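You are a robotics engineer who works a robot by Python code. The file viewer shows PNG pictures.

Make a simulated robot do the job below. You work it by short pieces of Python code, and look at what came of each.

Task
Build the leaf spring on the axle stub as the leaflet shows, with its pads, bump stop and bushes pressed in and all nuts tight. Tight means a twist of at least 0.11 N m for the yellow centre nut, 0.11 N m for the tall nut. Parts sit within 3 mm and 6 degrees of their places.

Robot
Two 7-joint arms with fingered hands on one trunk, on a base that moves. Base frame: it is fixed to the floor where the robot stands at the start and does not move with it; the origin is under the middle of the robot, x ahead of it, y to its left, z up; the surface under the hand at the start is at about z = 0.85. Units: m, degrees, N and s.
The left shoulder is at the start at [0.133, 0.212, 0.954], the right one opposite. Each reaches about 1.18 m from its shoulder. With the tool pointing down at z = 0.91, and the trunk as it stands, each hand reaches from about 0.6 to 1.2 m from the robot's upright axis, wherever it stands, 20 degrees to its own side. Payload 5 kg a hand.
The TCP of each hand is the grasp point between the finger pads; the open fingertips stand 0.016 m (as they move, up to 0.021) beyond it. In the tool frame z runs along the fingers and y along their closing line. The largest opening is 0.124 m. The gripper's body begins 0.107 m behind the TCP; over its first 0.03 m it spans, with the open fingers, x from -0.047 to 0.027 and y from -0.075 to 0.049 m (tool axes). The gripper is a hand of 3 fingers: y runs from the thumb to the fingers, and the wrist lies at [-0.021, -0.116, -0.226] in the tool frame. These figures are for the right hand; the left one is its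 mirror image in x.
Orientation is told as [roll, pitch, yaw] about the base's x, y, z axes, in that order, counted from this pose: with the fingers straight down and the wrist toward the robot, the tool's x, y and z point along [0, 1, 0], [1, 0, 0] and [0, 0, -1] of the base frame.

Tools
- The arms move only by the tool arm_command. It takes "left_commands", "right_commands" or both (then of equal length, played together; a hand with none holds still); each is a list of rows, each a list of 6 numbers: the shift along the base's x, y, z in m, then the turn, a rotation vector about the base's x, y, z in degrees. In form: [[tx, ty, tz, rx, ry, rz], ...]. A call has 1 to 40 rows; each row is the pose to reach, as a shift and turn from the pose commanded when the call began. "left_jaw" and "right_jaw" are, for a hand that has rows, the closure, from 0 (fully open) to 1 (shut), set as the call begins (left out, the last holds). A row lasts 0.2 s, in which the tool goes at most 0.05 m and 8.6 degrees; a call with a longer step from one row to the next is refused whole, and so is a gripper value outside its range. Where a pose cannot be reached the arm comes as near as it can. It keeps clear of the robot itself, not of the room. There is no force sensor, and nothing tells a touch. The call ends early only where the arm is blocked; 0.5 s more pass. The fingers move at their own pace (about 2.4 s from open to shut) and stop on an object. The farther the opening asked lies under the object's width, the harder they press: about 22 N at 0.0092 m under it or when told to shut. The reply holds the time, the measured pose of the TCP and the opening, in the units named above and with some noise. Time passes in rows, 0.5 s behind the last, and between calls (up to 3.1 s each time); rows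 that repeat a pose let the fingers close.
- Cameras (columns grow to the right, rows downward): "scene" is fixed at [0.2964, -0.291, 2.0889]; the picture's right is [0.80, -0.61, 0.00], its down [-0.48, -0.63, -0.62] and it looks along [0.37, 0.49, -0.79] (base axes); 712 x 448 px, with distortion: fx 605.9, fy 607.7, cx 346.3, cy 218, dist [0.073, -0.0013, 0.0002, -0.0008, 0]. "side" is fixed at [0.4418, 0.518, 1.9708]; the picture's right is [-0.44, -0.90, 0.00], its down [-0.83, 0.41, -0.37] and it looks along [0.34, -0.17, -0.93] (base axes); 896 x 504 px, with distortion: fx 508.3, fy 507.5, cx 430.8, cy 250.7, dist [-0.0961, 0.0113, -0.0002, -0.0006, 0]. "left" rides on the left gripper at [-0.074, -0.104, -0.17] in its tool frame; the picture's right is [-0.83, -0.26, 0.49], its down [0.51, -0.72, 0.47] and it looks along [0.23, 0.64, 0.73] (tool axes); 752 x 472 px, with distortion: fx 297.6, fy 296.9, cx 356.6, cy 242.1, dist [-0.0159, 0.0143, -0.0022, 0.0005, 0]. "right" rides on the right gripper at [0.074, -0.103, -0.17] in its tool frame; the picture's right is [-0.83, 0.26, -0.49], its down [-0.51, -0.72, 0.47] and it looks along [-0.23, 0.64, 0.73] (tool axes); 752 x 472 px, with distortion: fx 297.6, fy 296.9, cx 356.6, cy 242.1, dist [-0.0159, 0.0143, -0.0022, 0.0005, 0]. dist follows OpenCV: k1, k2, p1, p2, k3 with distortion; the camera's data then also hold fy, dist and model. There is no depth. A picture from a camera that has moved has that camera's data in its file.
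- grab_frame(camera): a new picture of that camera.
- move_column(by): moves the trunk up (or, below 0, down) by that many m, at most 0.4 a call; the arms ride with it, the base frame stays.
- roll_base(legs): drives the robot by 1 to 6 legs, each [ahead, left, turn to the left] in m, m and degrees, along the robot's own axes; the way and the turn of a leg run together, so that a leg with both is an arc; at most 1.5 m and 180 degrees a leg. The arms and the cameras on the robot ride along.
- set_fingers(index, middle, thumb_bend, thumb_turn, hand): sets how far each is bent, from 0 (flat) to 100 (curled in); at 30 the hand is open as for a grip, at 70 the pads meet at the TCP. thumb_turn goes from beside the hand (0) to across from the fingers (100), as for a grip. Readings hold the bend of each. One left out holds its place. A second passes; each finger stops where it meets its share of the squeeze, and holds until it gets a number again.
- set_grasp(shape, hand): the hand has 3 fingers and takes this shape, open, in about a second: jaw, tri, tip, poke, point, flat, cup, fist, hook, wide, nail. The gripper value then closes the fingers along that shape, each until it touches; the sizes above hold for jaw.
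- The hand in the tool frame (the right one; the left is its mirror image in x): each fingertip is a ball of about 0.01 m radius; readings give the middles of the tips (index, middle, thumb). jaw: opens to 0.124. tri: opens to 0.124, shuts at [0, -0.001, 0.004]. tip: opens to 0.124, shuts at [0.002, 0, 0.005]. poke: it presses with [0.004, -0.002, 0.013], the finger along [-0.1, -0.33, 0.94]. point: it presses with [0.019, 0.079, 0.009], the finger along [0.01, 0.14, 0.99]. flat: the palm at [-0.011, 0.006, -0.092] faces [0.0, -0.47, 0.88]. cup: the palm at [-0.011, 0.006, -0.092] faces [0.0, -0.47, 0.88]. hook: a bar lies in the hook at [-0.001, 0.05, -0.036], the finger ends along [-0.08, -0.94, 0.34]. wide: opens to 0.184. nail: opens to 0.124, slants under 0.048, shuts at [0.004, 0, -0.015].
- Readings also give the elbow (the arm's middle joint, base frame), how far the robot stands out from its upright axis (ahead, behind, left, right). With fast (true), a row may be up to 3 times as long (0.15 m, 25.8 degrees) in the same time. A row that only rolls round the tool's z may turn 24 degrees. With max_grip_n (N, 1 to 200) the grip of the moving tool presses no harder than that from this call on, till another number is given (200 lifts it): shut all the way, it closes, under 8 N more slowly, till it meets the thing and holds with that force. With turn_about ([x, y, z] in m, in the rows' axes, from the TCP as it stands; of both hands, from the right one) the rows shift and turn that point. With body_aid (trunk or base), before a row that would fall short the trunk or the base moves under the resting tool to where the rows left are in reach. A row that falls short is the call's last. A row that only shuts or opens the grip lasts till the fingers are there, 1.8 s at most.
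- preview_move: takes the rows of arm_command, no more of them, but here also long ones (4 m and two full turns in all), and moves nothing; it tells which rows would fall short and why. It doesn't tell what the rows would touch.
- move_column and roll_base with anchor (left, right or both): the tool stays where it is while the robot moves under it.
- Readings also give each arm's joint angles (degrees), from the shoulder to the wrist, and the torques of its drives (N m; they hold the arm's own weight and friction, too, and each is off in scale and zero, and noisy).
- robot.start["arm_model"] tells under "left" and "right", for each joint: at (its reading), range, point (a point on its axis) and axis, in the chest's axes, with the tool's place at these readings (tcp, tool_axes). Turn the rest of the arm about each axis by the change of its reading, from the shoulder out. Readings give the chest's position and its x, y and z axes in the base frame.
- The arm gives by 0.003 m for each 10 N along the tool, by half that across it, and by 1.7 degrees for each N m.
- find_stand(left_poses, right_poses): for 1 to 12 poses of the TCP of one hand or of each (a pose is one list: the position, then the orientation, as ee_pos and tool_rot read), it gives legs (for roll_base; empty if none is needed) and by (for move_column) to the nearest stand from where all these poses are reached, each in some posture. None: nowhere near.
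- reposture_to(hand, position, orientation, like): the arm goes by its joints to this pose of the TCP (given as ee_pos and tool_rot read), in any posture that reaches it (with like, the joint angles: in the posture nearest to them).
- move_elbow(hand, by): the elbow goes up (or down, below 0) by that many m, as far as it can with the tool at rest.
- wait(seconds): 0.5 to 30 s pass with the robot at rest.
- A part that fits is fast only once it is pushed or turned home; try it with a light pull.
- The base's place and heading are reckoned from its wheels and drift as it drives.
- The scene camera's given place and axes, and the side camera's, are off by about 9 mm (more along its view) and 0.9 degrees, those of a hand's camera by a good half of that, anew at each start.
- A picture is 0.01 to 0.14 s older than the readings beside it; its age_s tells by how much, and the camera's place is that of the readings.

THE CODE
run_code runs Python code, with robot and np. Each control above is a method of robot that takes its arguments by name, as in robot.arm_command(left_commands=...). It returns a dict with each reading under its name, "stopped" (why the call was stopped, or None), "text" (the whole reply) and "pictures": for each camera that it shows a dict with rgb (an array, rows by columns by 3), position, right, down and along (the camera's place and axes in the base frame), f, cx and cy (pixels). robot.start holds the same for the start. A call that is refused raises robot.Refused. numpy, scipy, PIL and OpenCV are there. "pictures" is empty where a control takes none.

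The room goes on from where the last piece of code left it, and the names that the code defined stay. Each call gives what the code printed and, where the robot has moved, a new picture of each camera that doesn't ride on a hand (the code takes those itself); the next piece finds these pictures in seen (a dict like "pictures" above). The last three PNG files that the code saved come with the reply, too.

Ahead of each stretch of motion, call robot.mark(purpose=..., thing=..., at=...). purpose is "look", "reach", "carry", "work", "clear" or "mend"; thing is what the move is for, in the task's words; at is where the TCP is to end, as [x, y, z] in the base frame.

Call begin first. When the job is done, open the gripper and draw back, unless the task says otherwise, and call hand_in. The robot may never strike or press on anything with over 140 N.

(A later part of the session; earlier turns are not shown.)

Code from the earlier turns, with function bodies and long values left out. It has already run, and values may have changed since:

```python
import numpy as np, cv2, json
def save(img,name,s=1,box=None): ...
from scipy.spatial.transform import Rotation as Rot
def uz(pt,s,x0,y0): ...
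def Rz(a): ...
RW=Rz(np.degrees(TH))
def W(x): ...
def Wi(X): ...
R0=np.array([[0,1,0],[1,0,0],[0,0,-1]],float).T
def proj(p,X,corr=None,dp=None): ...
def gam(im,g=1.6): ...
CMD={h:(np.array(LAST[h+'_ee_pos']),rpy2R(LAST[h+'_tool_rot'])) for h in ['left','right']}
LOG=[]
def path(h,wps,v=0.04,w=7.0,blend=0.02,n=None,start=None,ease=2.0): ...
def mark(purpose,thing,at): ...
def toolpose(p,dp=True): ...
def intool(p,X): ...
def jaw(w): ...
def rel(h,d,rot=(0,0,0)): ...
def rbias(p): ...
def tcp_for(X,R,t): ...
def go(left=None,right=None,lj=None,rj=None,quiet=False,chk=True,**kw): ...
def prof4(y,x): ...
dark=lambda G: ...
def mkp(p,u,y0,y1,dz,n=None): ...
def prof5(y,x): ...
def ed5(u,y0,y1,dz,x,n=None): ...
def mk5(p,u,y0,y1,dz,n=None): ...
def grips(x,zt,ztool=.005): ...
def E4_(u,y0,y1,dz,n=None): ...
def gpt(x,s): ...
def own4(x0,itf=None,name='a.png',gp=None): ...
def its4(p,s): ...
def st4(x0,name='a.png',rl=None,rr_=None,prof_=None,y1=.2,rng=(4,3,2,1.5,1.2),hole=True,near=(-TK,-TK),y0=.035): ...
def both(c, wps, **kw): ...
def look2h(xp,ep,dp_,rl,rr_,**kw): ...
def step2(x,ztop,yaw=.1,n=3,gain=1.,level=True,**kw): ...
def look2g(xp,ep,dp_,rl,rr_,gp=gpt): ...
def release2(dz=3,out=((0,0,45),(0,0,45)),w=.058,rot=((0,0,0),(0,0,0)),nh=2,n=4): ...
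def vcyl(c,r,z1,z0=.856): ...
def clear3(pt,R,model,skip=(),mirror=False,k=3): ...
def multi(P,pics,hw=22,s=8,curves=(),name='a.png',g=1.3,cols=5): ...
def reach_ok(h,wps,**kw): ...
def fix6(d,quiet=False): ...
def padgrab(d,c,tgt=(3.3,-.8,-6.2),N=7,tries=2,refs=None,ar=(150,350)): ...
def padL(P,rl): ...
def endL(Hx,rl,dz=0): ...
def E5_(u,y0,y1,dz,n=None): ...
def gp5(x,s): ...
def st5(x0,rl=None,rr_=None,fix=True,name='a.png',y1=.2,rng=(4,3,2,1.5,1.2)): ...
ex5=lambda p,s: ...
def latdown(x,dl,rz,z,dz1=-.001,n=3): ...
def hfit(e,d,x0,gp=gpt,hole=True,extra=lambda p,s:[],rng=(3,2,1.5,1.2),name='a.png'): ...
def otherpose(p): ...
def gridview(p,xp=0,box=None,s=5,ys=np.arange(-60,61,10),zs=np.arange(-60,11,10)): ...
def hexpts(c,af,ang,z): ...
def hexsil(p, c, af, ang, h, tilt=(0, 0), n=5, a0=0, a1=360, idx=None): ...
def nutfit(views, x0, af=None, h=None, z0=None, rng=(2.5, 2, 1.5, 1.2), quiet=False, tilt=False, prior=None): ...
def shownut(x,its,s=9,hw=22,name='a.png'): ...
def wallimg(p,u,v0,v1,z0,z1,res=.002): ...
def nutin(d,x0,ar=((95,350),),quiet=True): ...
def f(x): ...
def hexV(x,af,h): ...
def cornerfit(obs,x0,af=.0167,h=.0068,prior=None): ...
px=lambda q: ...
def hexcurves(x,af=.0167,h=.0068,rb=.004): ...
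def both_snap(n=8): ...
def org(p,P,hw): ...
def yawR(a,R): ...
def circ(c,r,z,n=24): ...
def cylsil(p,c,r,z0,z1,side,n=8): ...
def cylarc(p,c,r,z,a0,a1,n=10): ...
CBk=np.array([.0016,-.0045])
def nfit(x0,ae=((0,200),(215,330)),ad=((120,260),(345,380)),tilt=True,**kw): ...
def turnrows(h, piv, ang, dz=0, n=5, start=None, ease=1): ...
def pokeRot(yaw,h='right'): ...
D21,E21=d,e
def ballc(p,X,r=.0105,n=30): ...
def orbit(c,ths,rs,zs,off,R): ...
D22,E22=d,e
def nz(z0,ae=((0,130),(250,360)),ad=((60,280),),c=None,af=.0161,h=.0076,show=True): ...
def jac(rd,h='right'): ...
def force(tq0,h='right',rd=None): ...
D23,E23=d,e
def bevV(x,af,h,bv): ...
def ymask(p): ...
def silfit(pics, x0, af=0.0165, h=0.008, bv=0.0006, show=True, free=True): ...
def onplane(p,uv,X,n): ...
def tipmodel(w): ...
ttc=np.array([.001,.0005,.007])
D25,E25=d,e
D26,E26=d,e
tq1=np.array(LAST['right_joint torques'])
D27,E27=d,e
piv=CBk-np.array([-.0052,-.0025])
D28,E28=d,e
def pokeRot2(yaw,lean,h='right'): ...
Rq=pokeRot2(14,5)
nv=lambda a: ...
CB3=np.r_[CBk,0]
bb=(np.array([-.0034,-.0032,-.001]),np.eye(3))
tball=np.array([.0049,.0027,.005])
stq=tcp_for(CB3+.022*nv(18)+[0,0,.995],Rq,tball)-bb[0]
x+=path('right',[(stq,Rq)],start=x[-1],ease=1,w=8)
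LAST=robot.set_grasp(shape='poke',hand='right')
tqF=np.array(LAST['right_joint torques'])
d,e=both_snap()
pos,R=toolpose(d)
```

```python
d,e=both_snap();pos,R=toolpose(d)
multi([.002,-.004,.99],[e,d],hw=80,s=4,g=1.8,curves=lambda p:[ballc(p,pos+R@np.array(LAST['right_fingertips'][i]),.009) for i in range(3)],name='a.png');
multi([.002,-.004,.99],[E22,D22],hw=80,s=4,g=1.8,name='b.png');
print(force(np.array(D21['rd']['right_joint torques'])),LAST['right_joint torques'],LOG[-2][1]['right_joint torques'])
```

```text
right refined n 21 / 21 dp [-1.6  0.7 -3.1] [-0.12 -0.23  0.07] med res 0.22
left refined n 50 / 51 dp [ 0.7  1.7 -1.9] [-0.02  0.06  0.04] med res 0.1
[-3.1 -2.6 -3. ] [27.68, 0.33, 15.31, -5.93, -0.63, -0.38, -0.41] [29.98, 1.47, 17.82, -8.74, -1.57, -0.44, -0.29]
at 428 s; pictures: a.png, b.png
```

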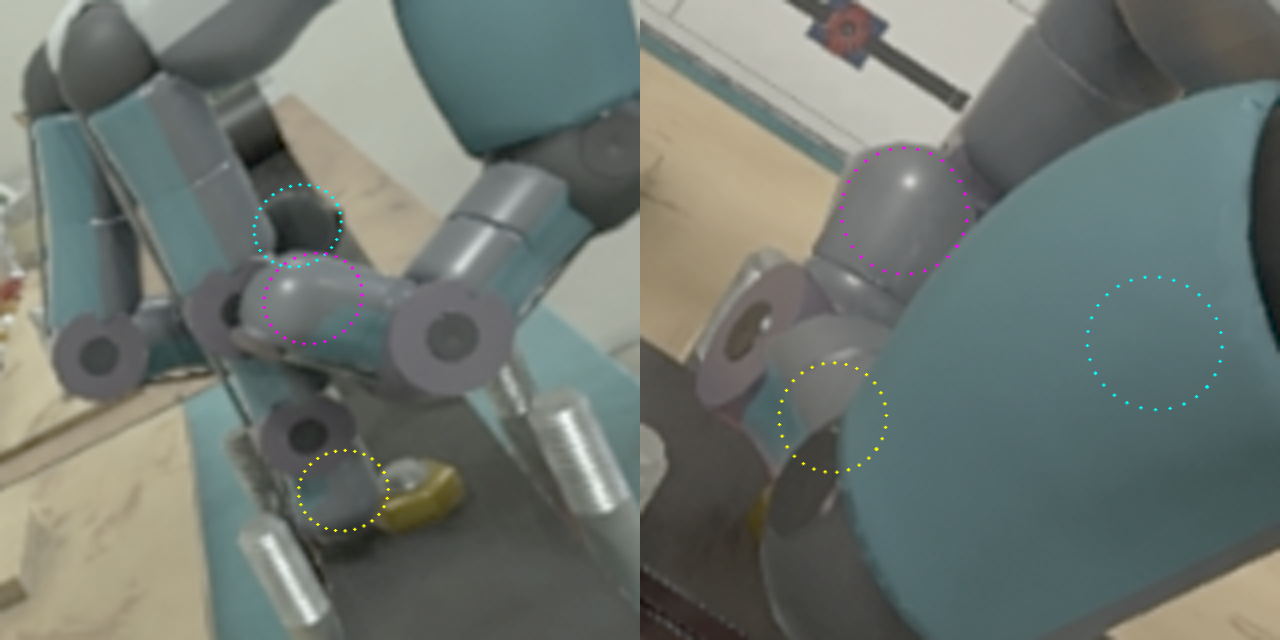

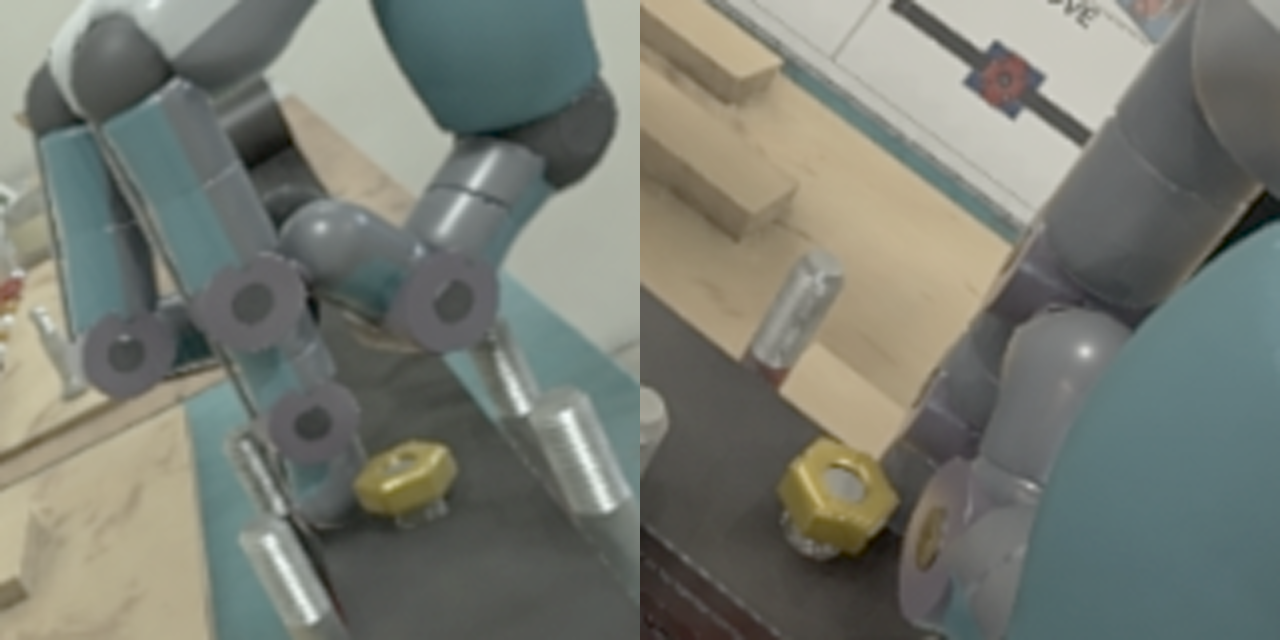

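```python
D29,E29=d,e
oe=org(e,[.012,-.004,.955],40);oe2=org(e,[.002,-.004,.99],80)
P=onplane(e,uz((316,376),8,*oe),pos+R@np.array([.0057,0,0]),R[:,0]);print('ball',np.round(intool(d,P)*1000,1),np.round(Wi(P)*1000,1))
for xo in(.030,.036):
    K=onplane(e,uz((451,338),4,*oe2),pos+R@np.array([xo,0,0]),R[:,0]);print('knuckle face',np.round(intool(d,K)*1000,1),np.round(Wi(K)*1000,1))
multi([.012,-.004,.955],[e],hw=30,s=14,g=1.9,curves=lambda p:[ballc(p,P,.0086),circ(Wi(P),.003,.9384)],name='b.png');
```

```text
ball [ 5.7 -4.6  3.1] [ 15.    2.6 952.9]
knuckle face [ 30.  -18.5 -32.5] [-16.9  16.8 981.7]
knuckle face [ 36.  -16.1 -33.3] [-16.5  22.9 984. ]
at 428 s; pictures: b.png
```

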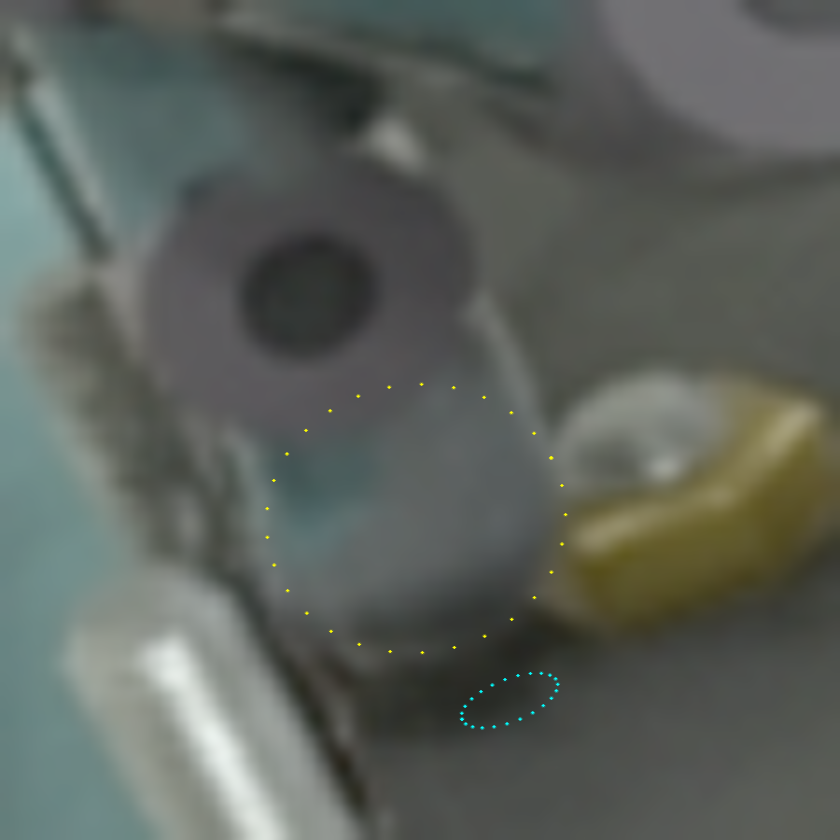

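```python
tb2=np.array([.0057,-.0046,.0031]);bb=rbias(d)
Rq=pokeRot2(22,5);an=23
P0=CB3+.0195*nv(an)+.001*nv(an+90)+[0,0,.9488]
c0=tcp_for(P0,Rq,tb2)-bb[0]
x=path('right',[(c0+[0,0,.003],Rq),(c0,Rq)],n=3,ease=.5,blend=0)
r=go(right=x)
tqF=np.array(LAST['right_joint torques']);print(LAST['right_fingertips'])
d,e=both_snap();pos,R=toolpose(d);print(Wi(pos+R@tb2)*1000);E30=e
multi([.012,-.004,.95],[e],hw=30,s=14,g=1.9,curves=lambda p:[ballc(p,pos+R@tb2,.0086)],name='b.png');
```

```text
right t 429.4 at [ 24.6  -2.2 953. ] err [-3.1 -3.6  0.1] [ 0.19  0.11 -0.1 ] w 0.0002 bend [72.0, 93.0, 100.0, 85.0] elb [-0.14 -0.54  1.23]
   right joints allow a turn about the tool's z of [90.0, -70.0]
[[0.006, -0.0061, 0.0013], [-0.013, -0.0036, -0.0574], [0.0219, 0.0053, -0.0427]]
right refined n 23 / 23 dp [-0.9 -1.1 -0.9] [-0.16 -0.12  0.08] med res 0.14
left refined n 47 / 48 dp [ 0.7  1.8 -1.8] [-0.01  0.06  0.05] med res 0.1
[ 18.084    3.2617 948.0097]
at 429 s; pictures: scene, side, b.png
```

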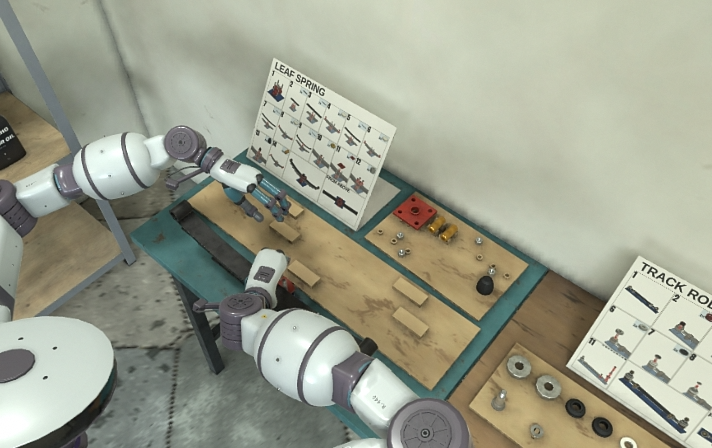

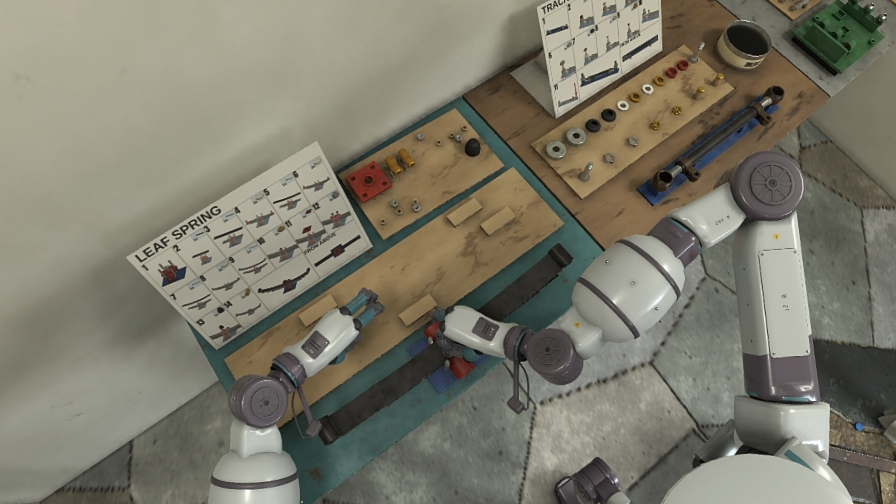

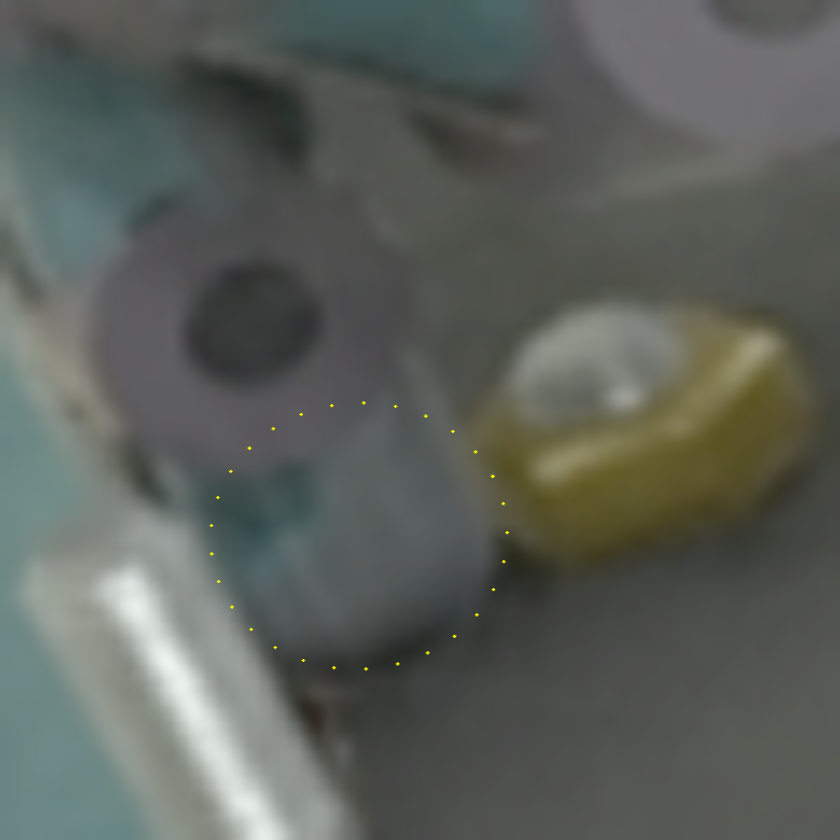

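```python
mark('work','yellow centre nut',Wi(CMD['right'][0]))
c0=Wi(CMD['right'][0])
x=path('right',[(c0-.007*nv(an)+[0,0,-.0005],None),(c0-.014*nv(an)+[0,0,-.005],None)],n=5,ease=1,blend=0)
r=go(right=x)
print(LAST['right_fingertips'],force(tqF))
d,e=both_snap();pos,R=toolpose(d);ft=np.array(LAST['right_fingertips'][0])+[0,.001,.002];print(Wi(pos+R@ft)*1000);E31=e
multi([.008,-.004,.95],[E30,e],hw=26,s=12,g=1.9,name='b.png');
```

```text
right t 430.9 at [ 13.4  -5.2 950.8] err [-1.5 -1.2  2.9] [ 0.    0.36 -0.14] w 0.0002 bend [63.0, 93.0, 100.0, 100.0] elb [-0.14 -0.54  1.23]
   right joints allow a turn about the tool's z of [80.0, -70.0]
[[0.0026, 0.0132, 0.007], [-0.013, -0.0036, -0.0574], [0.009, -0.0033, -0.0504]] [-1.1 -5.3 -4.8]
right refined n 18 / 18 dp [-2.4 -0.4 -2.8] [-0.11 -0.11  0.1 ] med res 0.15
left refined n 28 / 29 dp [-0.6  1.9 -1.7] [0.03 0.09 0.06] med res 0.1
[ 25.5036   3.8635 947.0473]
at 431 s; pictures: scene, side, b.png
```

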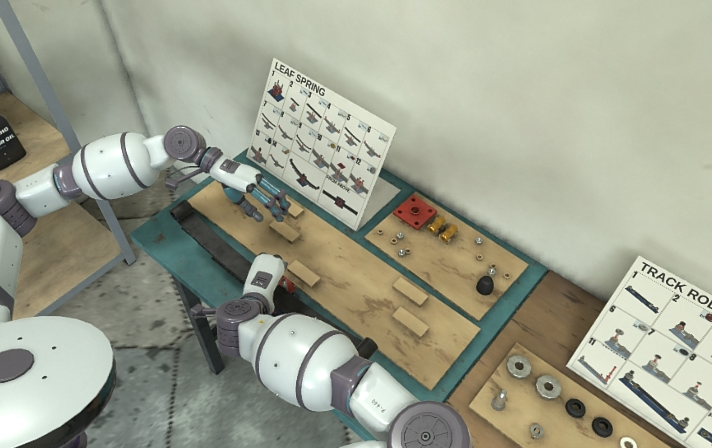

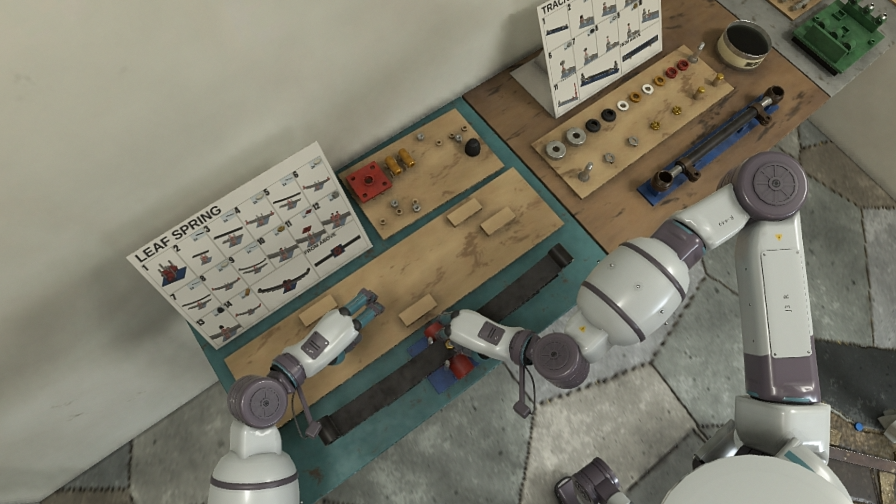

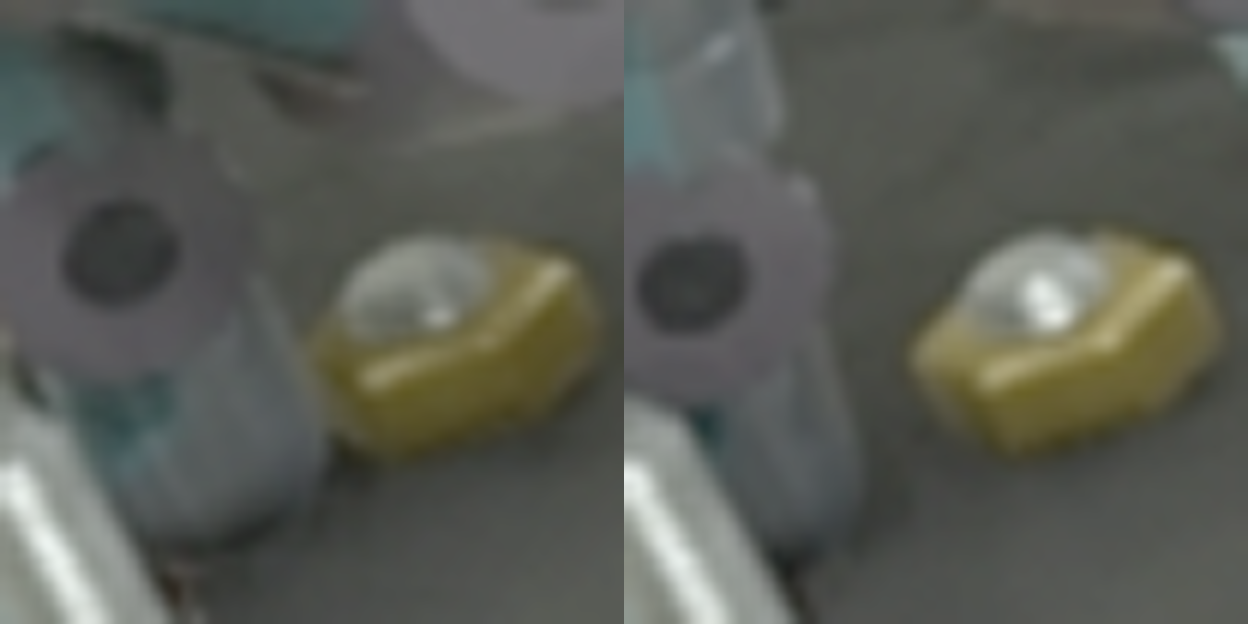

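```python
ims=[]
for p in (E23,E25,E26,E27,E28,E31):
    c=proj(p,W([*CBk,.944]));M=np.array([[1/14,0,c[0]-15],[0,1/14,c[1]-13]],np.float32)
    im=cv2.warpAffine(gam(p['rgb'],1.9),M,(420,364),flags=cv2.INTER_CUBIC|cv2.WARP_INVERSE_MAP)
    ims.append(im)
save(np.vstack([np.hstack(ims[:3]),np.hstack(ims[3:])]),'a.png')
for a in (15,20,25,30):
    V=hexV(np.r_[*CBk,.9468,a,0,0],.016,.008);c=proj(E31,W([*CBk,.944]));print(a,np.round((proj(E31,V[:6])-c+[15,13])*14).tolist())
```

```text
15 [[105.0, 230.0], [259.0, 184.0], [347.0, 99.0], [277.0, 65.0], [129.0, 112.0], [44.0, 192.0]]
20 [[116.0, 229.0], [272.0, 177.0], [347.0, 94.0], [266.0, 66.0], [118.0, 118.0], [43.0, 198.0]]
25 [[128.0, 228.0], [283.0, 170.0], [346.0, 88.0], [254.0, 68.0], [107.0, 125.0], [44.0, 203.0]]
30 [[140.0, 226.0], [294.0, 163.0], [344.0, 83.0], [242.0, 70.0], [97.0, 131.0], [45.0, 208.0]]
at 431 s; pictures: a.png
```

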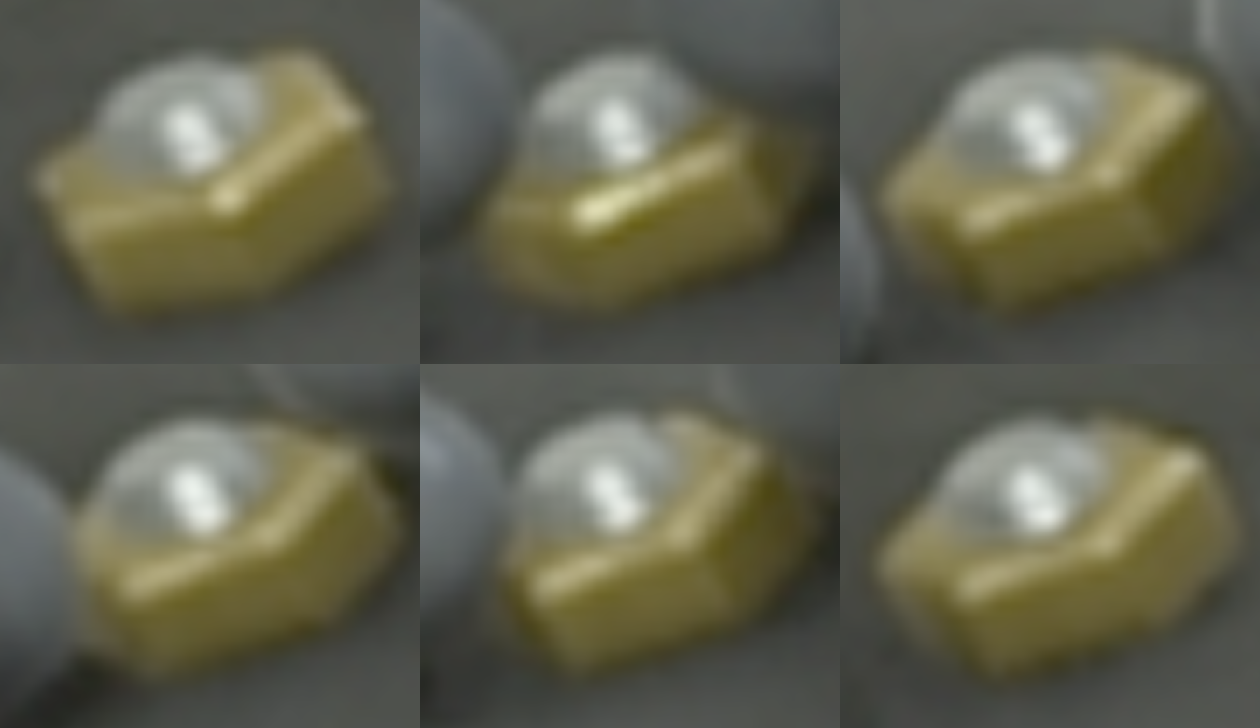

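```python
tball=np.array([.0043,.002,.0062]);bb=(np.array([-.0035,-.003,-.0005]),np.eye(3))
Rq=pokeRot2(16,3)
fn=79;pd=-nv(105)
Pc=CB3+.0165*nv(fn)+.0032*nv(fn-90)+[0,0,.9492]
Ps=Pc-.004*pd
mark('reach','yellow centre nut',tcp_for(Ps,Rq,tball))
c0=Wi(CMD['right'][0]);cs=tcp_for(Ps,Rq,tball)-bb[0];print(c0,cs)
x=path('right',[(c0+[.008,.003,.009],None),(cs+[.003,0,.007],Rq),(cs,Rq)],n=7,ease=1,blend=.004)
r=go(right=x,rj=1)
tqF=np.array(LAST['right_joint torques']);print(LAST['right_fingertips'])
d,e=both_snap();pos,R=toolpose(d);print(Wi(pos+R@tball)*1000,Ps*1000);D32,E32=d,e
multi([.004,.002,.95],[e,d],hw=32,s=10,g=1.9,curves=lambda p:[ballc(p,pos+R@tball,.0086),hexcurves(np.r_[*CBk,.947,19,0,0],.016,.008)[0]],name='b.png');
```

```text
[ 0.0148 -0.0041  0.9479] [0.0077 0.0122 0.9542]
right t 432.7 at [  6.    9.4 952.8] err [-1.7 -2.8 -1.4] [ 0.05 -0.15 -0.22] w 0.0002 bend [71.0, 93.0, 100.0, 100.0] elb [-0.13 -0.5   1.25]
   right joints allow a turn about the tool's z of [80.0, -70.0]
[[0.0052, 0.0019, 0.0046], [-0.013, -0.0036, -0.0574], [0.0082, -0.0036, -0.0502]]
right refined n 20 / 20 dp [-1.7  1.1 -2.3] [-0.07 -0.16  0.11] med res 0.25
left refined n 55 / 56 dp [ 0.   2.6 -0.9] [-0.04  0.01 -0.07] med res 0.08
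[  8.0075  15.0615 947.1215] [  6.8543  14.95   949.2   ]
at 433 s; pictures: scene, side, b.png
```

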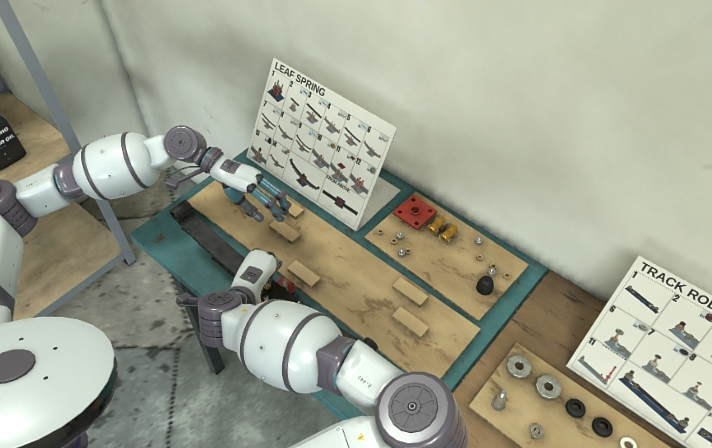

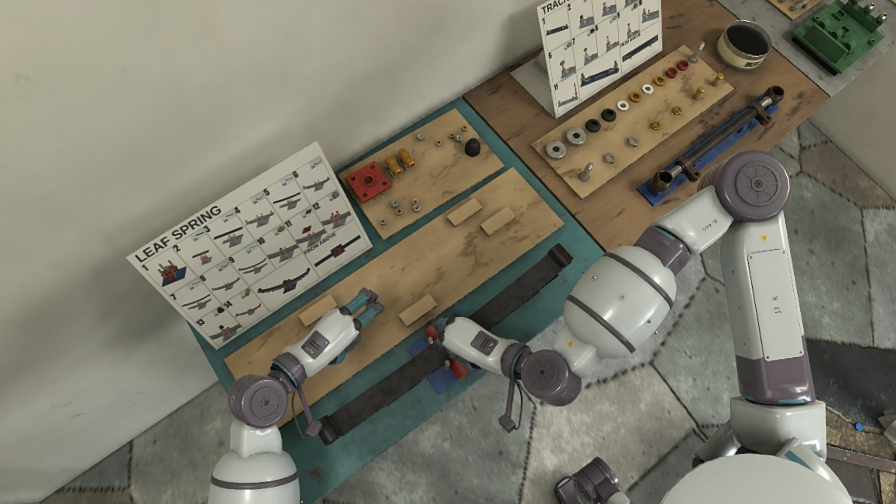

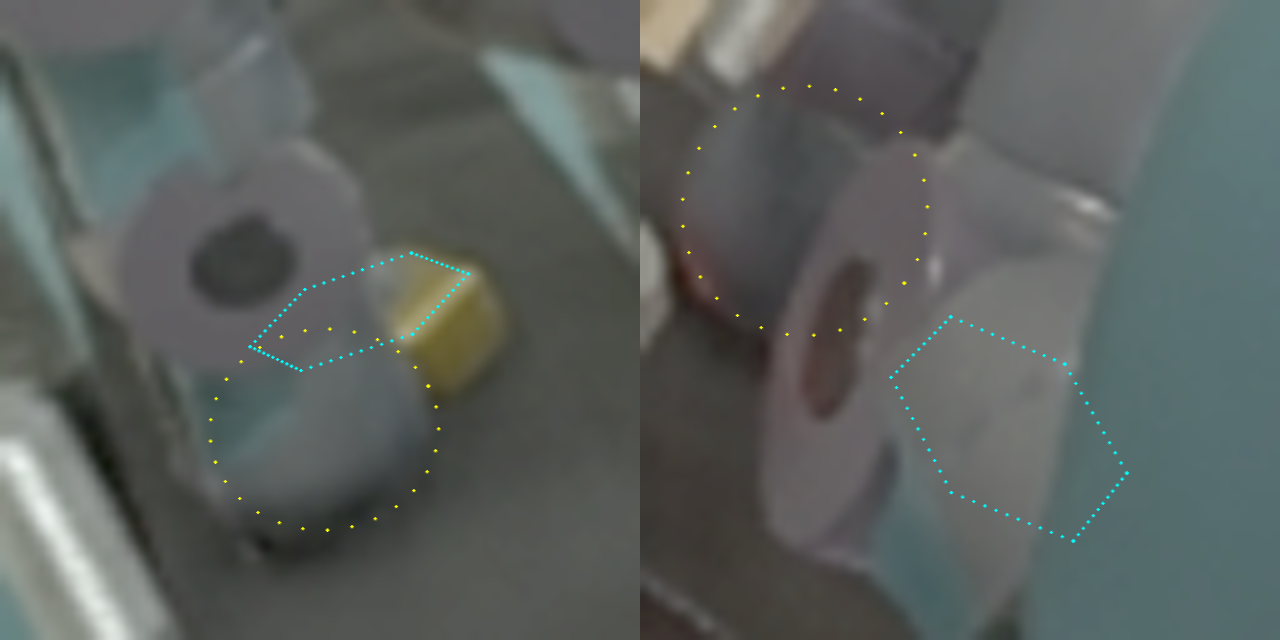

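```python
mark('work','yellow centre nut',Wi(CMD['right'][0]))
c0=Wi(CMD['right'][0]);c1=c0+[-.0012,-.004,.001]
x=path('right',[(c1,None),(c1+.007*pd,None)],n=5,ease=1,blend=0)
r=go(right=x)
print(LAST['right_fingertips'],force(tqF),np.round(np.array(LAST['right_joint torques'])-tqF,2))
d,e=both_snap();pos,R=toolpose(d);ft=np.array(LAST['right_fingertips'][0])+[-.0004,.0005,.002];print(Wi(pos+R@ft)*1000,Wi(pos+R@tball)*1000,rbias(d)[0]*1000,rbias(D32)[0]*1000);D33,E33=d,e
multi([.004,.002,.95],[e,d],hw=32,s=10,g=1.9,curves=lambda p:[ballc(p,pos+R@ft,.0086),hexcurves(np.r_[*CBk,.947,19,0,0],.016,.008)[0]],name='b.png');
```

```text
right t 434.2 at [  6.4   1.3 956.8] err [-1.8 -0.1  1.6] [ 0.14 -0.13 -0.18] w 0.0002 bend [70.0, 93.0, 100.0, 100.0] elb [-0.13 -0.51  1.24]
   right joints allow a turn about the tool's z of [80.0, -70.0]
[[0.0036, 0.0032, 0.0051], [-0.013, -0.0036, -0.0574], [0.0082, -0.0036, -0.0502]] [-2.  -6.2 -1.6] [-2.22  3.42 -2.79  1.33  0.85 -0.97 -0.29]
right refined n 15 / 15 dp [-2.   0.6 -2.5] [-0.03 -0.13  0.1 ] med res 0.28
left refined n 53 / 54 dp [-0.1  3.3 -1. ] [-0.01  0.05  0.05] med res 0.07
[  9.7464   7.4926 950.2263] [  7.6045   7.9854 950.5074] [-3.3847  0.7938 -0.2105] [-2.9875  7.8753 -3.593 ]
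at 434 s; pictures: scene, side, b.png
```

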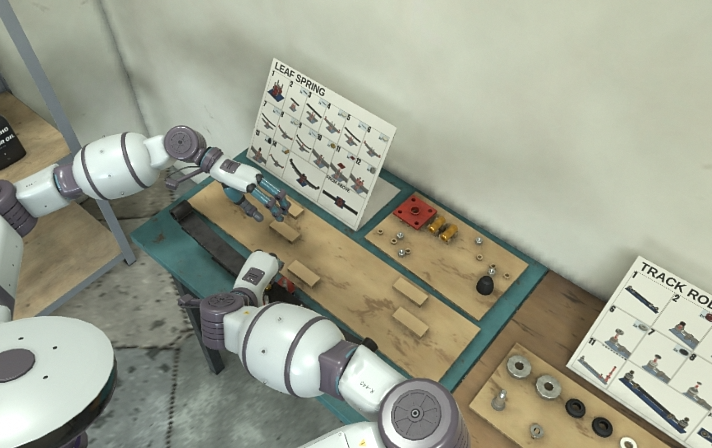

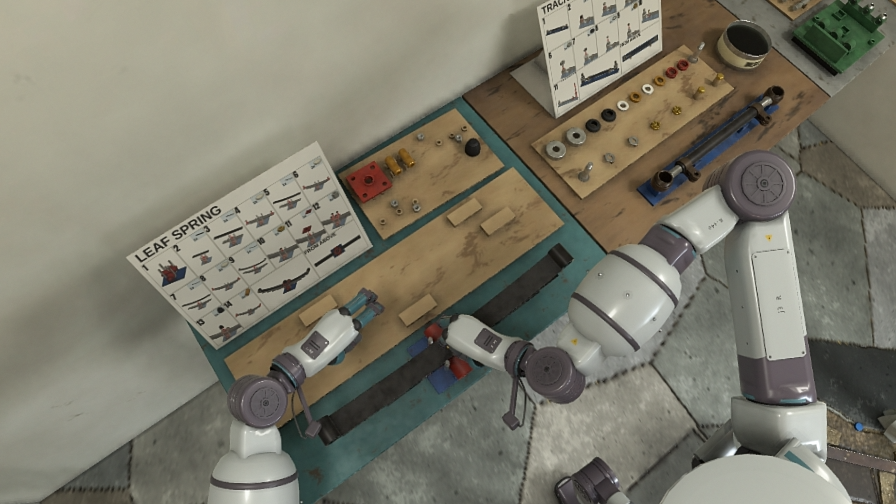

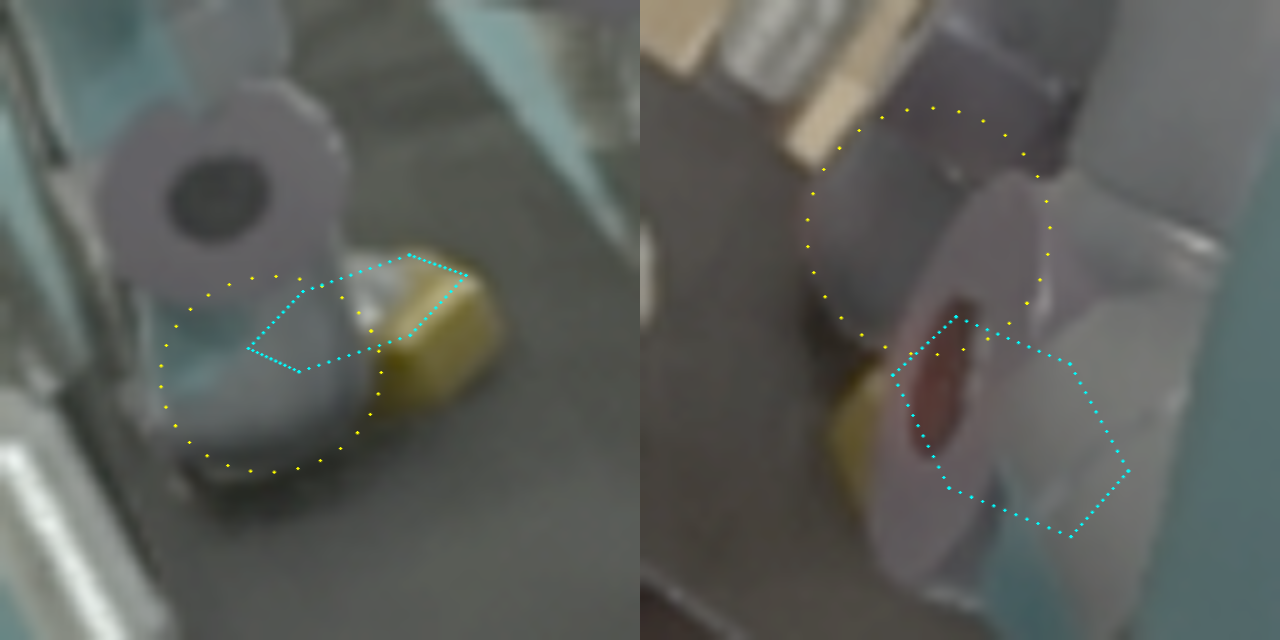

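```python
sd=np.array([-.0031,.0188,.006])
for yw in(16,6): v=RW.T@pokeRot2(yw,3)@sd;print(yw,np.degrees(np.arctan2(v[1],v[0])),np.degrees(np.arctan2(v[2],np.hypot(*v[:2]))))
tball=np.array([.0043,.0025,.0062]);bb=(np.array([-.0025,-.003,-.0018]),np.eye(3))
Rq=pokeRot2(6,3)
Ps=CB3+.0185*nv(fn)+.0024*nv(fn-90)+[0,0,.9478]
cs=tcp_for(Ps,Rq,tball)-bb[0];c0=Wi(CMD['right'][0])
mark('mend','yellow centre nut',cs)
r=go(right=path('right',[(cs+[0,.001,.002],Rq),(cs,Rq)],n=4,ease=1,blend=0),rj=1)
tqF=np.array(LAST['right_joint torques']);print(LAST['right_fingertips'])
def ballrep():
    global d,e,pos,R
    d,e=both_snap();pos,R=toolpose(d);ft=np.array(LAST['right_fingertips'][0])+[-.0002,.0008,.002];B=Wi(pos+R@ft)-CB3;B2=Wi(pos+R@tball)-CB3
    print('ball rel',np.round(B*1000,1),'n,s',round(B@nv(fn)*1000,1),round(B@nv(fn-90)*1000,1),' undeflected n,s',round(B2@nv(fn)*1000,1),round(B2@nv(fn-90)*1000,1),'bias',np.round(rbias(d)[0]*1000,1))
    multi([.004,.002,.95],[e,d],hw=32,s=10,g=1.9,curves=lambda p:[ballc(p,pos+R@ft,.0086),hexcurves(np.r_[*CBk,.947,19,0,0],.016,.008)[0]],name='b.png')
ballrep();D34,E34=d,e
```

```text
16 6.95164717714008 3.690392137206993
6 -3.0483528228599104 3.690392137207
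right t 435.3 at [  3.8   9.8 953.1] err [-2.1 -1.1 -0.8] [0.08 0.35 0.12] w 0.0002 bend [71.0, 93.0, 100.0, 100.0] elb [-0.11 -0.47  1.25]
   right joints allow a turn about the tool's z of [60.0, -80.0]
[[0.0048, -0.0006, 0.0043], [-0.013, -0.0036, -0.0574], [0.0082, -0.0036, -0.0502]]
right refined n 15 / 16 dp [-1.8 -0.2 -1.5] [-0.04 -0.02 -0.02] med res 0.18
left refined n 52 / 53 dp [-0.2  3.1 -0.9] [0.   0.05 0.05] med res 0.06
ball rel [  2.2  19.  947.2] n,s 19.0 -1.5  undeflected n,s 19.3 0.6 bias [-4.  -1.9 -1.5]
at 435 s; pictures: scene, side, b.png
```

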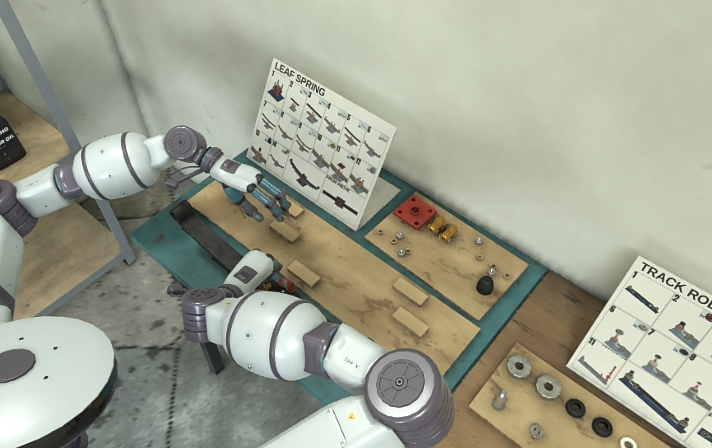

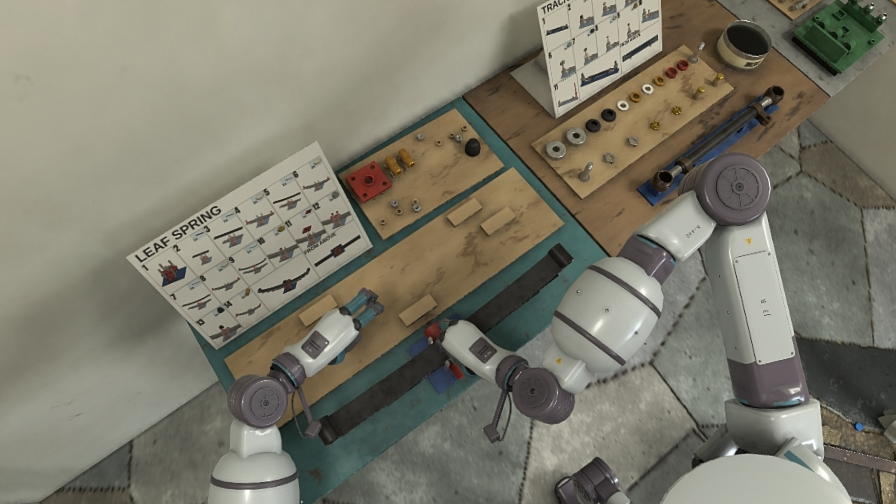

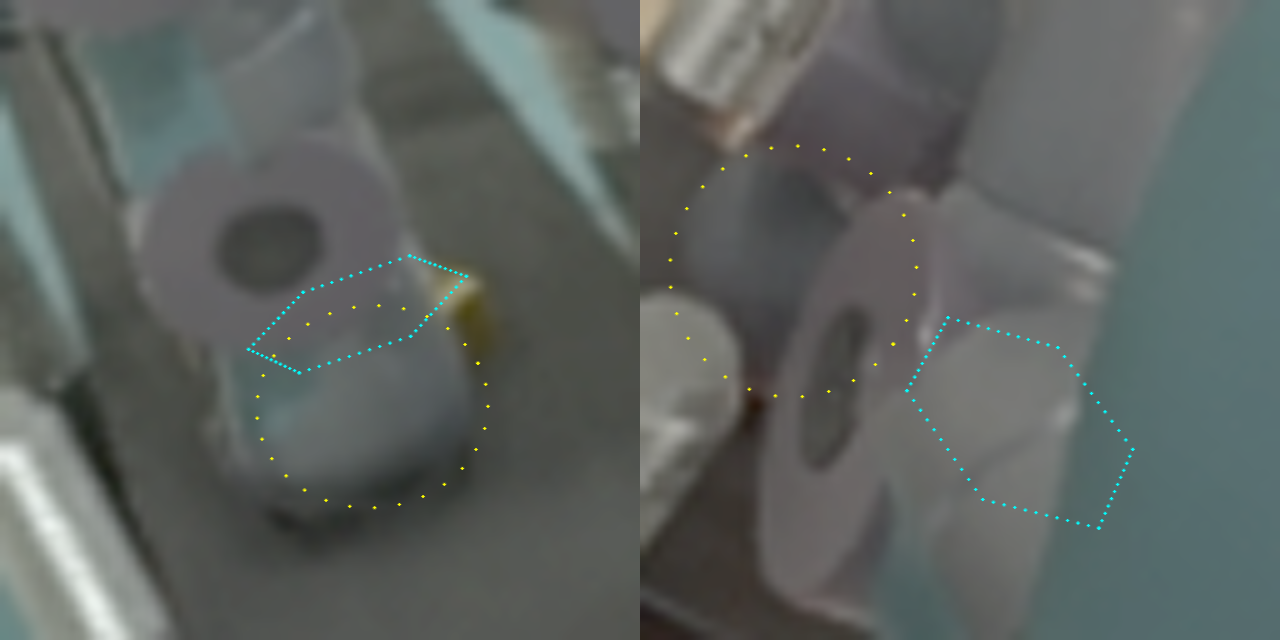

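```python
mark('work','yellow centre nut',Wi(CMD['right'][0]))
c0=Wi(CMD['right'][0]);c1=c0+.0026*nv(fn-90)-.003*nv(fn)+[0,0,.0003];pd=-nv(87)
x=path('right',[(c0+.0026*nv(fn-90)-.001*nv(fn)+[0,0,.0005],None),(c1,None),(c1+.008*pd+[0,0,-.0022],None)],n=6,ease=1,blend=0)
r=go(right=x)
print(LAST['right_fingertips'][0],force(tqF),np.round(np.array(LAST['right_joint torques'])-tqF,2))
ballrep();D35,E35=d,e
```

```text
right t 437.0 at [  6.5   0.3 952.9] err [-0.9  0.7  0.9] [0.1  0.15 0.22] w 0.0002 bend [68.0, 93.0, 100.0, 100.0] elb [-0.11 -0.48  1.25]
   right joints allow a turn about the tool's z of [60.0, -70.0]
[0.0042, 0.0061, 0.0055] [-6.  -6.6 -0.9] [-1.94  1.49 -2.29  3.11  1.49 -0.75 -0.37]
right refined n 11 / 12 dp [-1.9  0.6 -1.5] [-0.03  0.04  0.02] med res 0.14
left refined n 52 / 53 dp [-0.3  3.5 -1. ] [-0.02  0.04  0.05] med res 0.1
ball rel [ 11.9   9.6 948.1] n,s 11.7 9.8  undeflected n,s 10.7 5.3 bias [-2.6  0.2 -0.1]
at 437 s; pictures: scene, side, b.png
```

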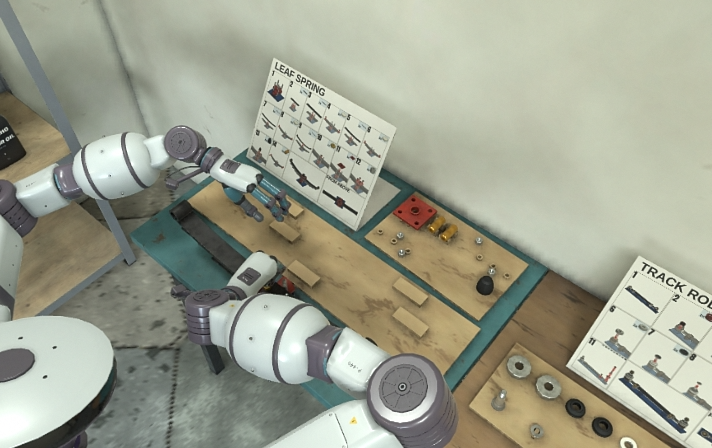

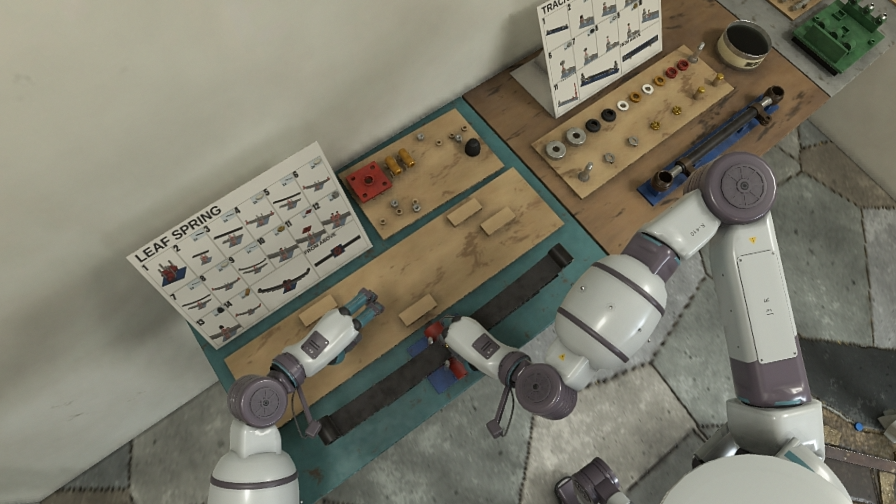

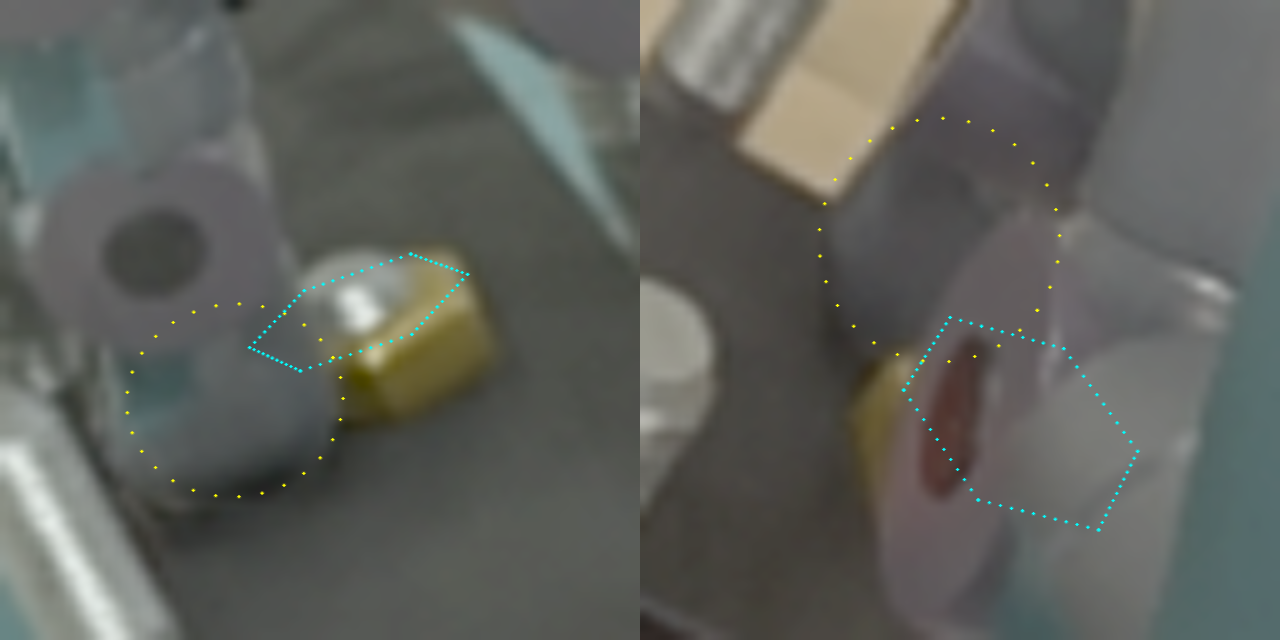

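```python
def crop(p,P=None,s=14,w=30,h=26,g=1.9):
    c=proj(p,W([*CBk,.944] if P is None else P));M=np.array([[1/s,0,c[0]-w/2],[0,1/s,c[1]-h/2]],np.float32)
    return cv2.warpAffine(gam(p['rgb'],g),M,(w*s,h*s),flags=cv2.INTER_CUBIC|cv2.WARP_INVERSE_MAP)
save(np.vstack([np.hstack([crop(p) for p in (E31,E32,E33)]),np.hstack([crop(p) for p in (E34,E35,E23)])]),'a.png')
for a in (40,45,50,55):
    V=hexV(np.r_[*CBk,.9468,a,0,0],.016,.008);c=proj(E31,W([*CBk,.944]));print(a,np.round((proj(E31,V[:6])-c+[15,13])*14).tolist())
```

```text
40 [[166.0, 220.0], [313.0, 148.0], [336.0, 75.0], [217.0, 76.0], [79.0, 145.0], [51.0, 217.0]]
45 [[180.0, 217.0], [321.0, 141.0], [330.0, 72.0], [204.0, 80.0], [71.0, 152.0], [56.0, 220.0]]
50 [[193.0, 212.0], [328.0, 133.0], [324.0, 69.0], [191.0, 84.0], [64.0, 159.0], [62.0, 223.0]]
55 [[207.0, 208.0], [334.0, 126.0], [316.0, 67.0], [178.0, 89.0], [58.0, 166.0], [69.0, 226.0]]
at 437 s; pictures: a.png
```

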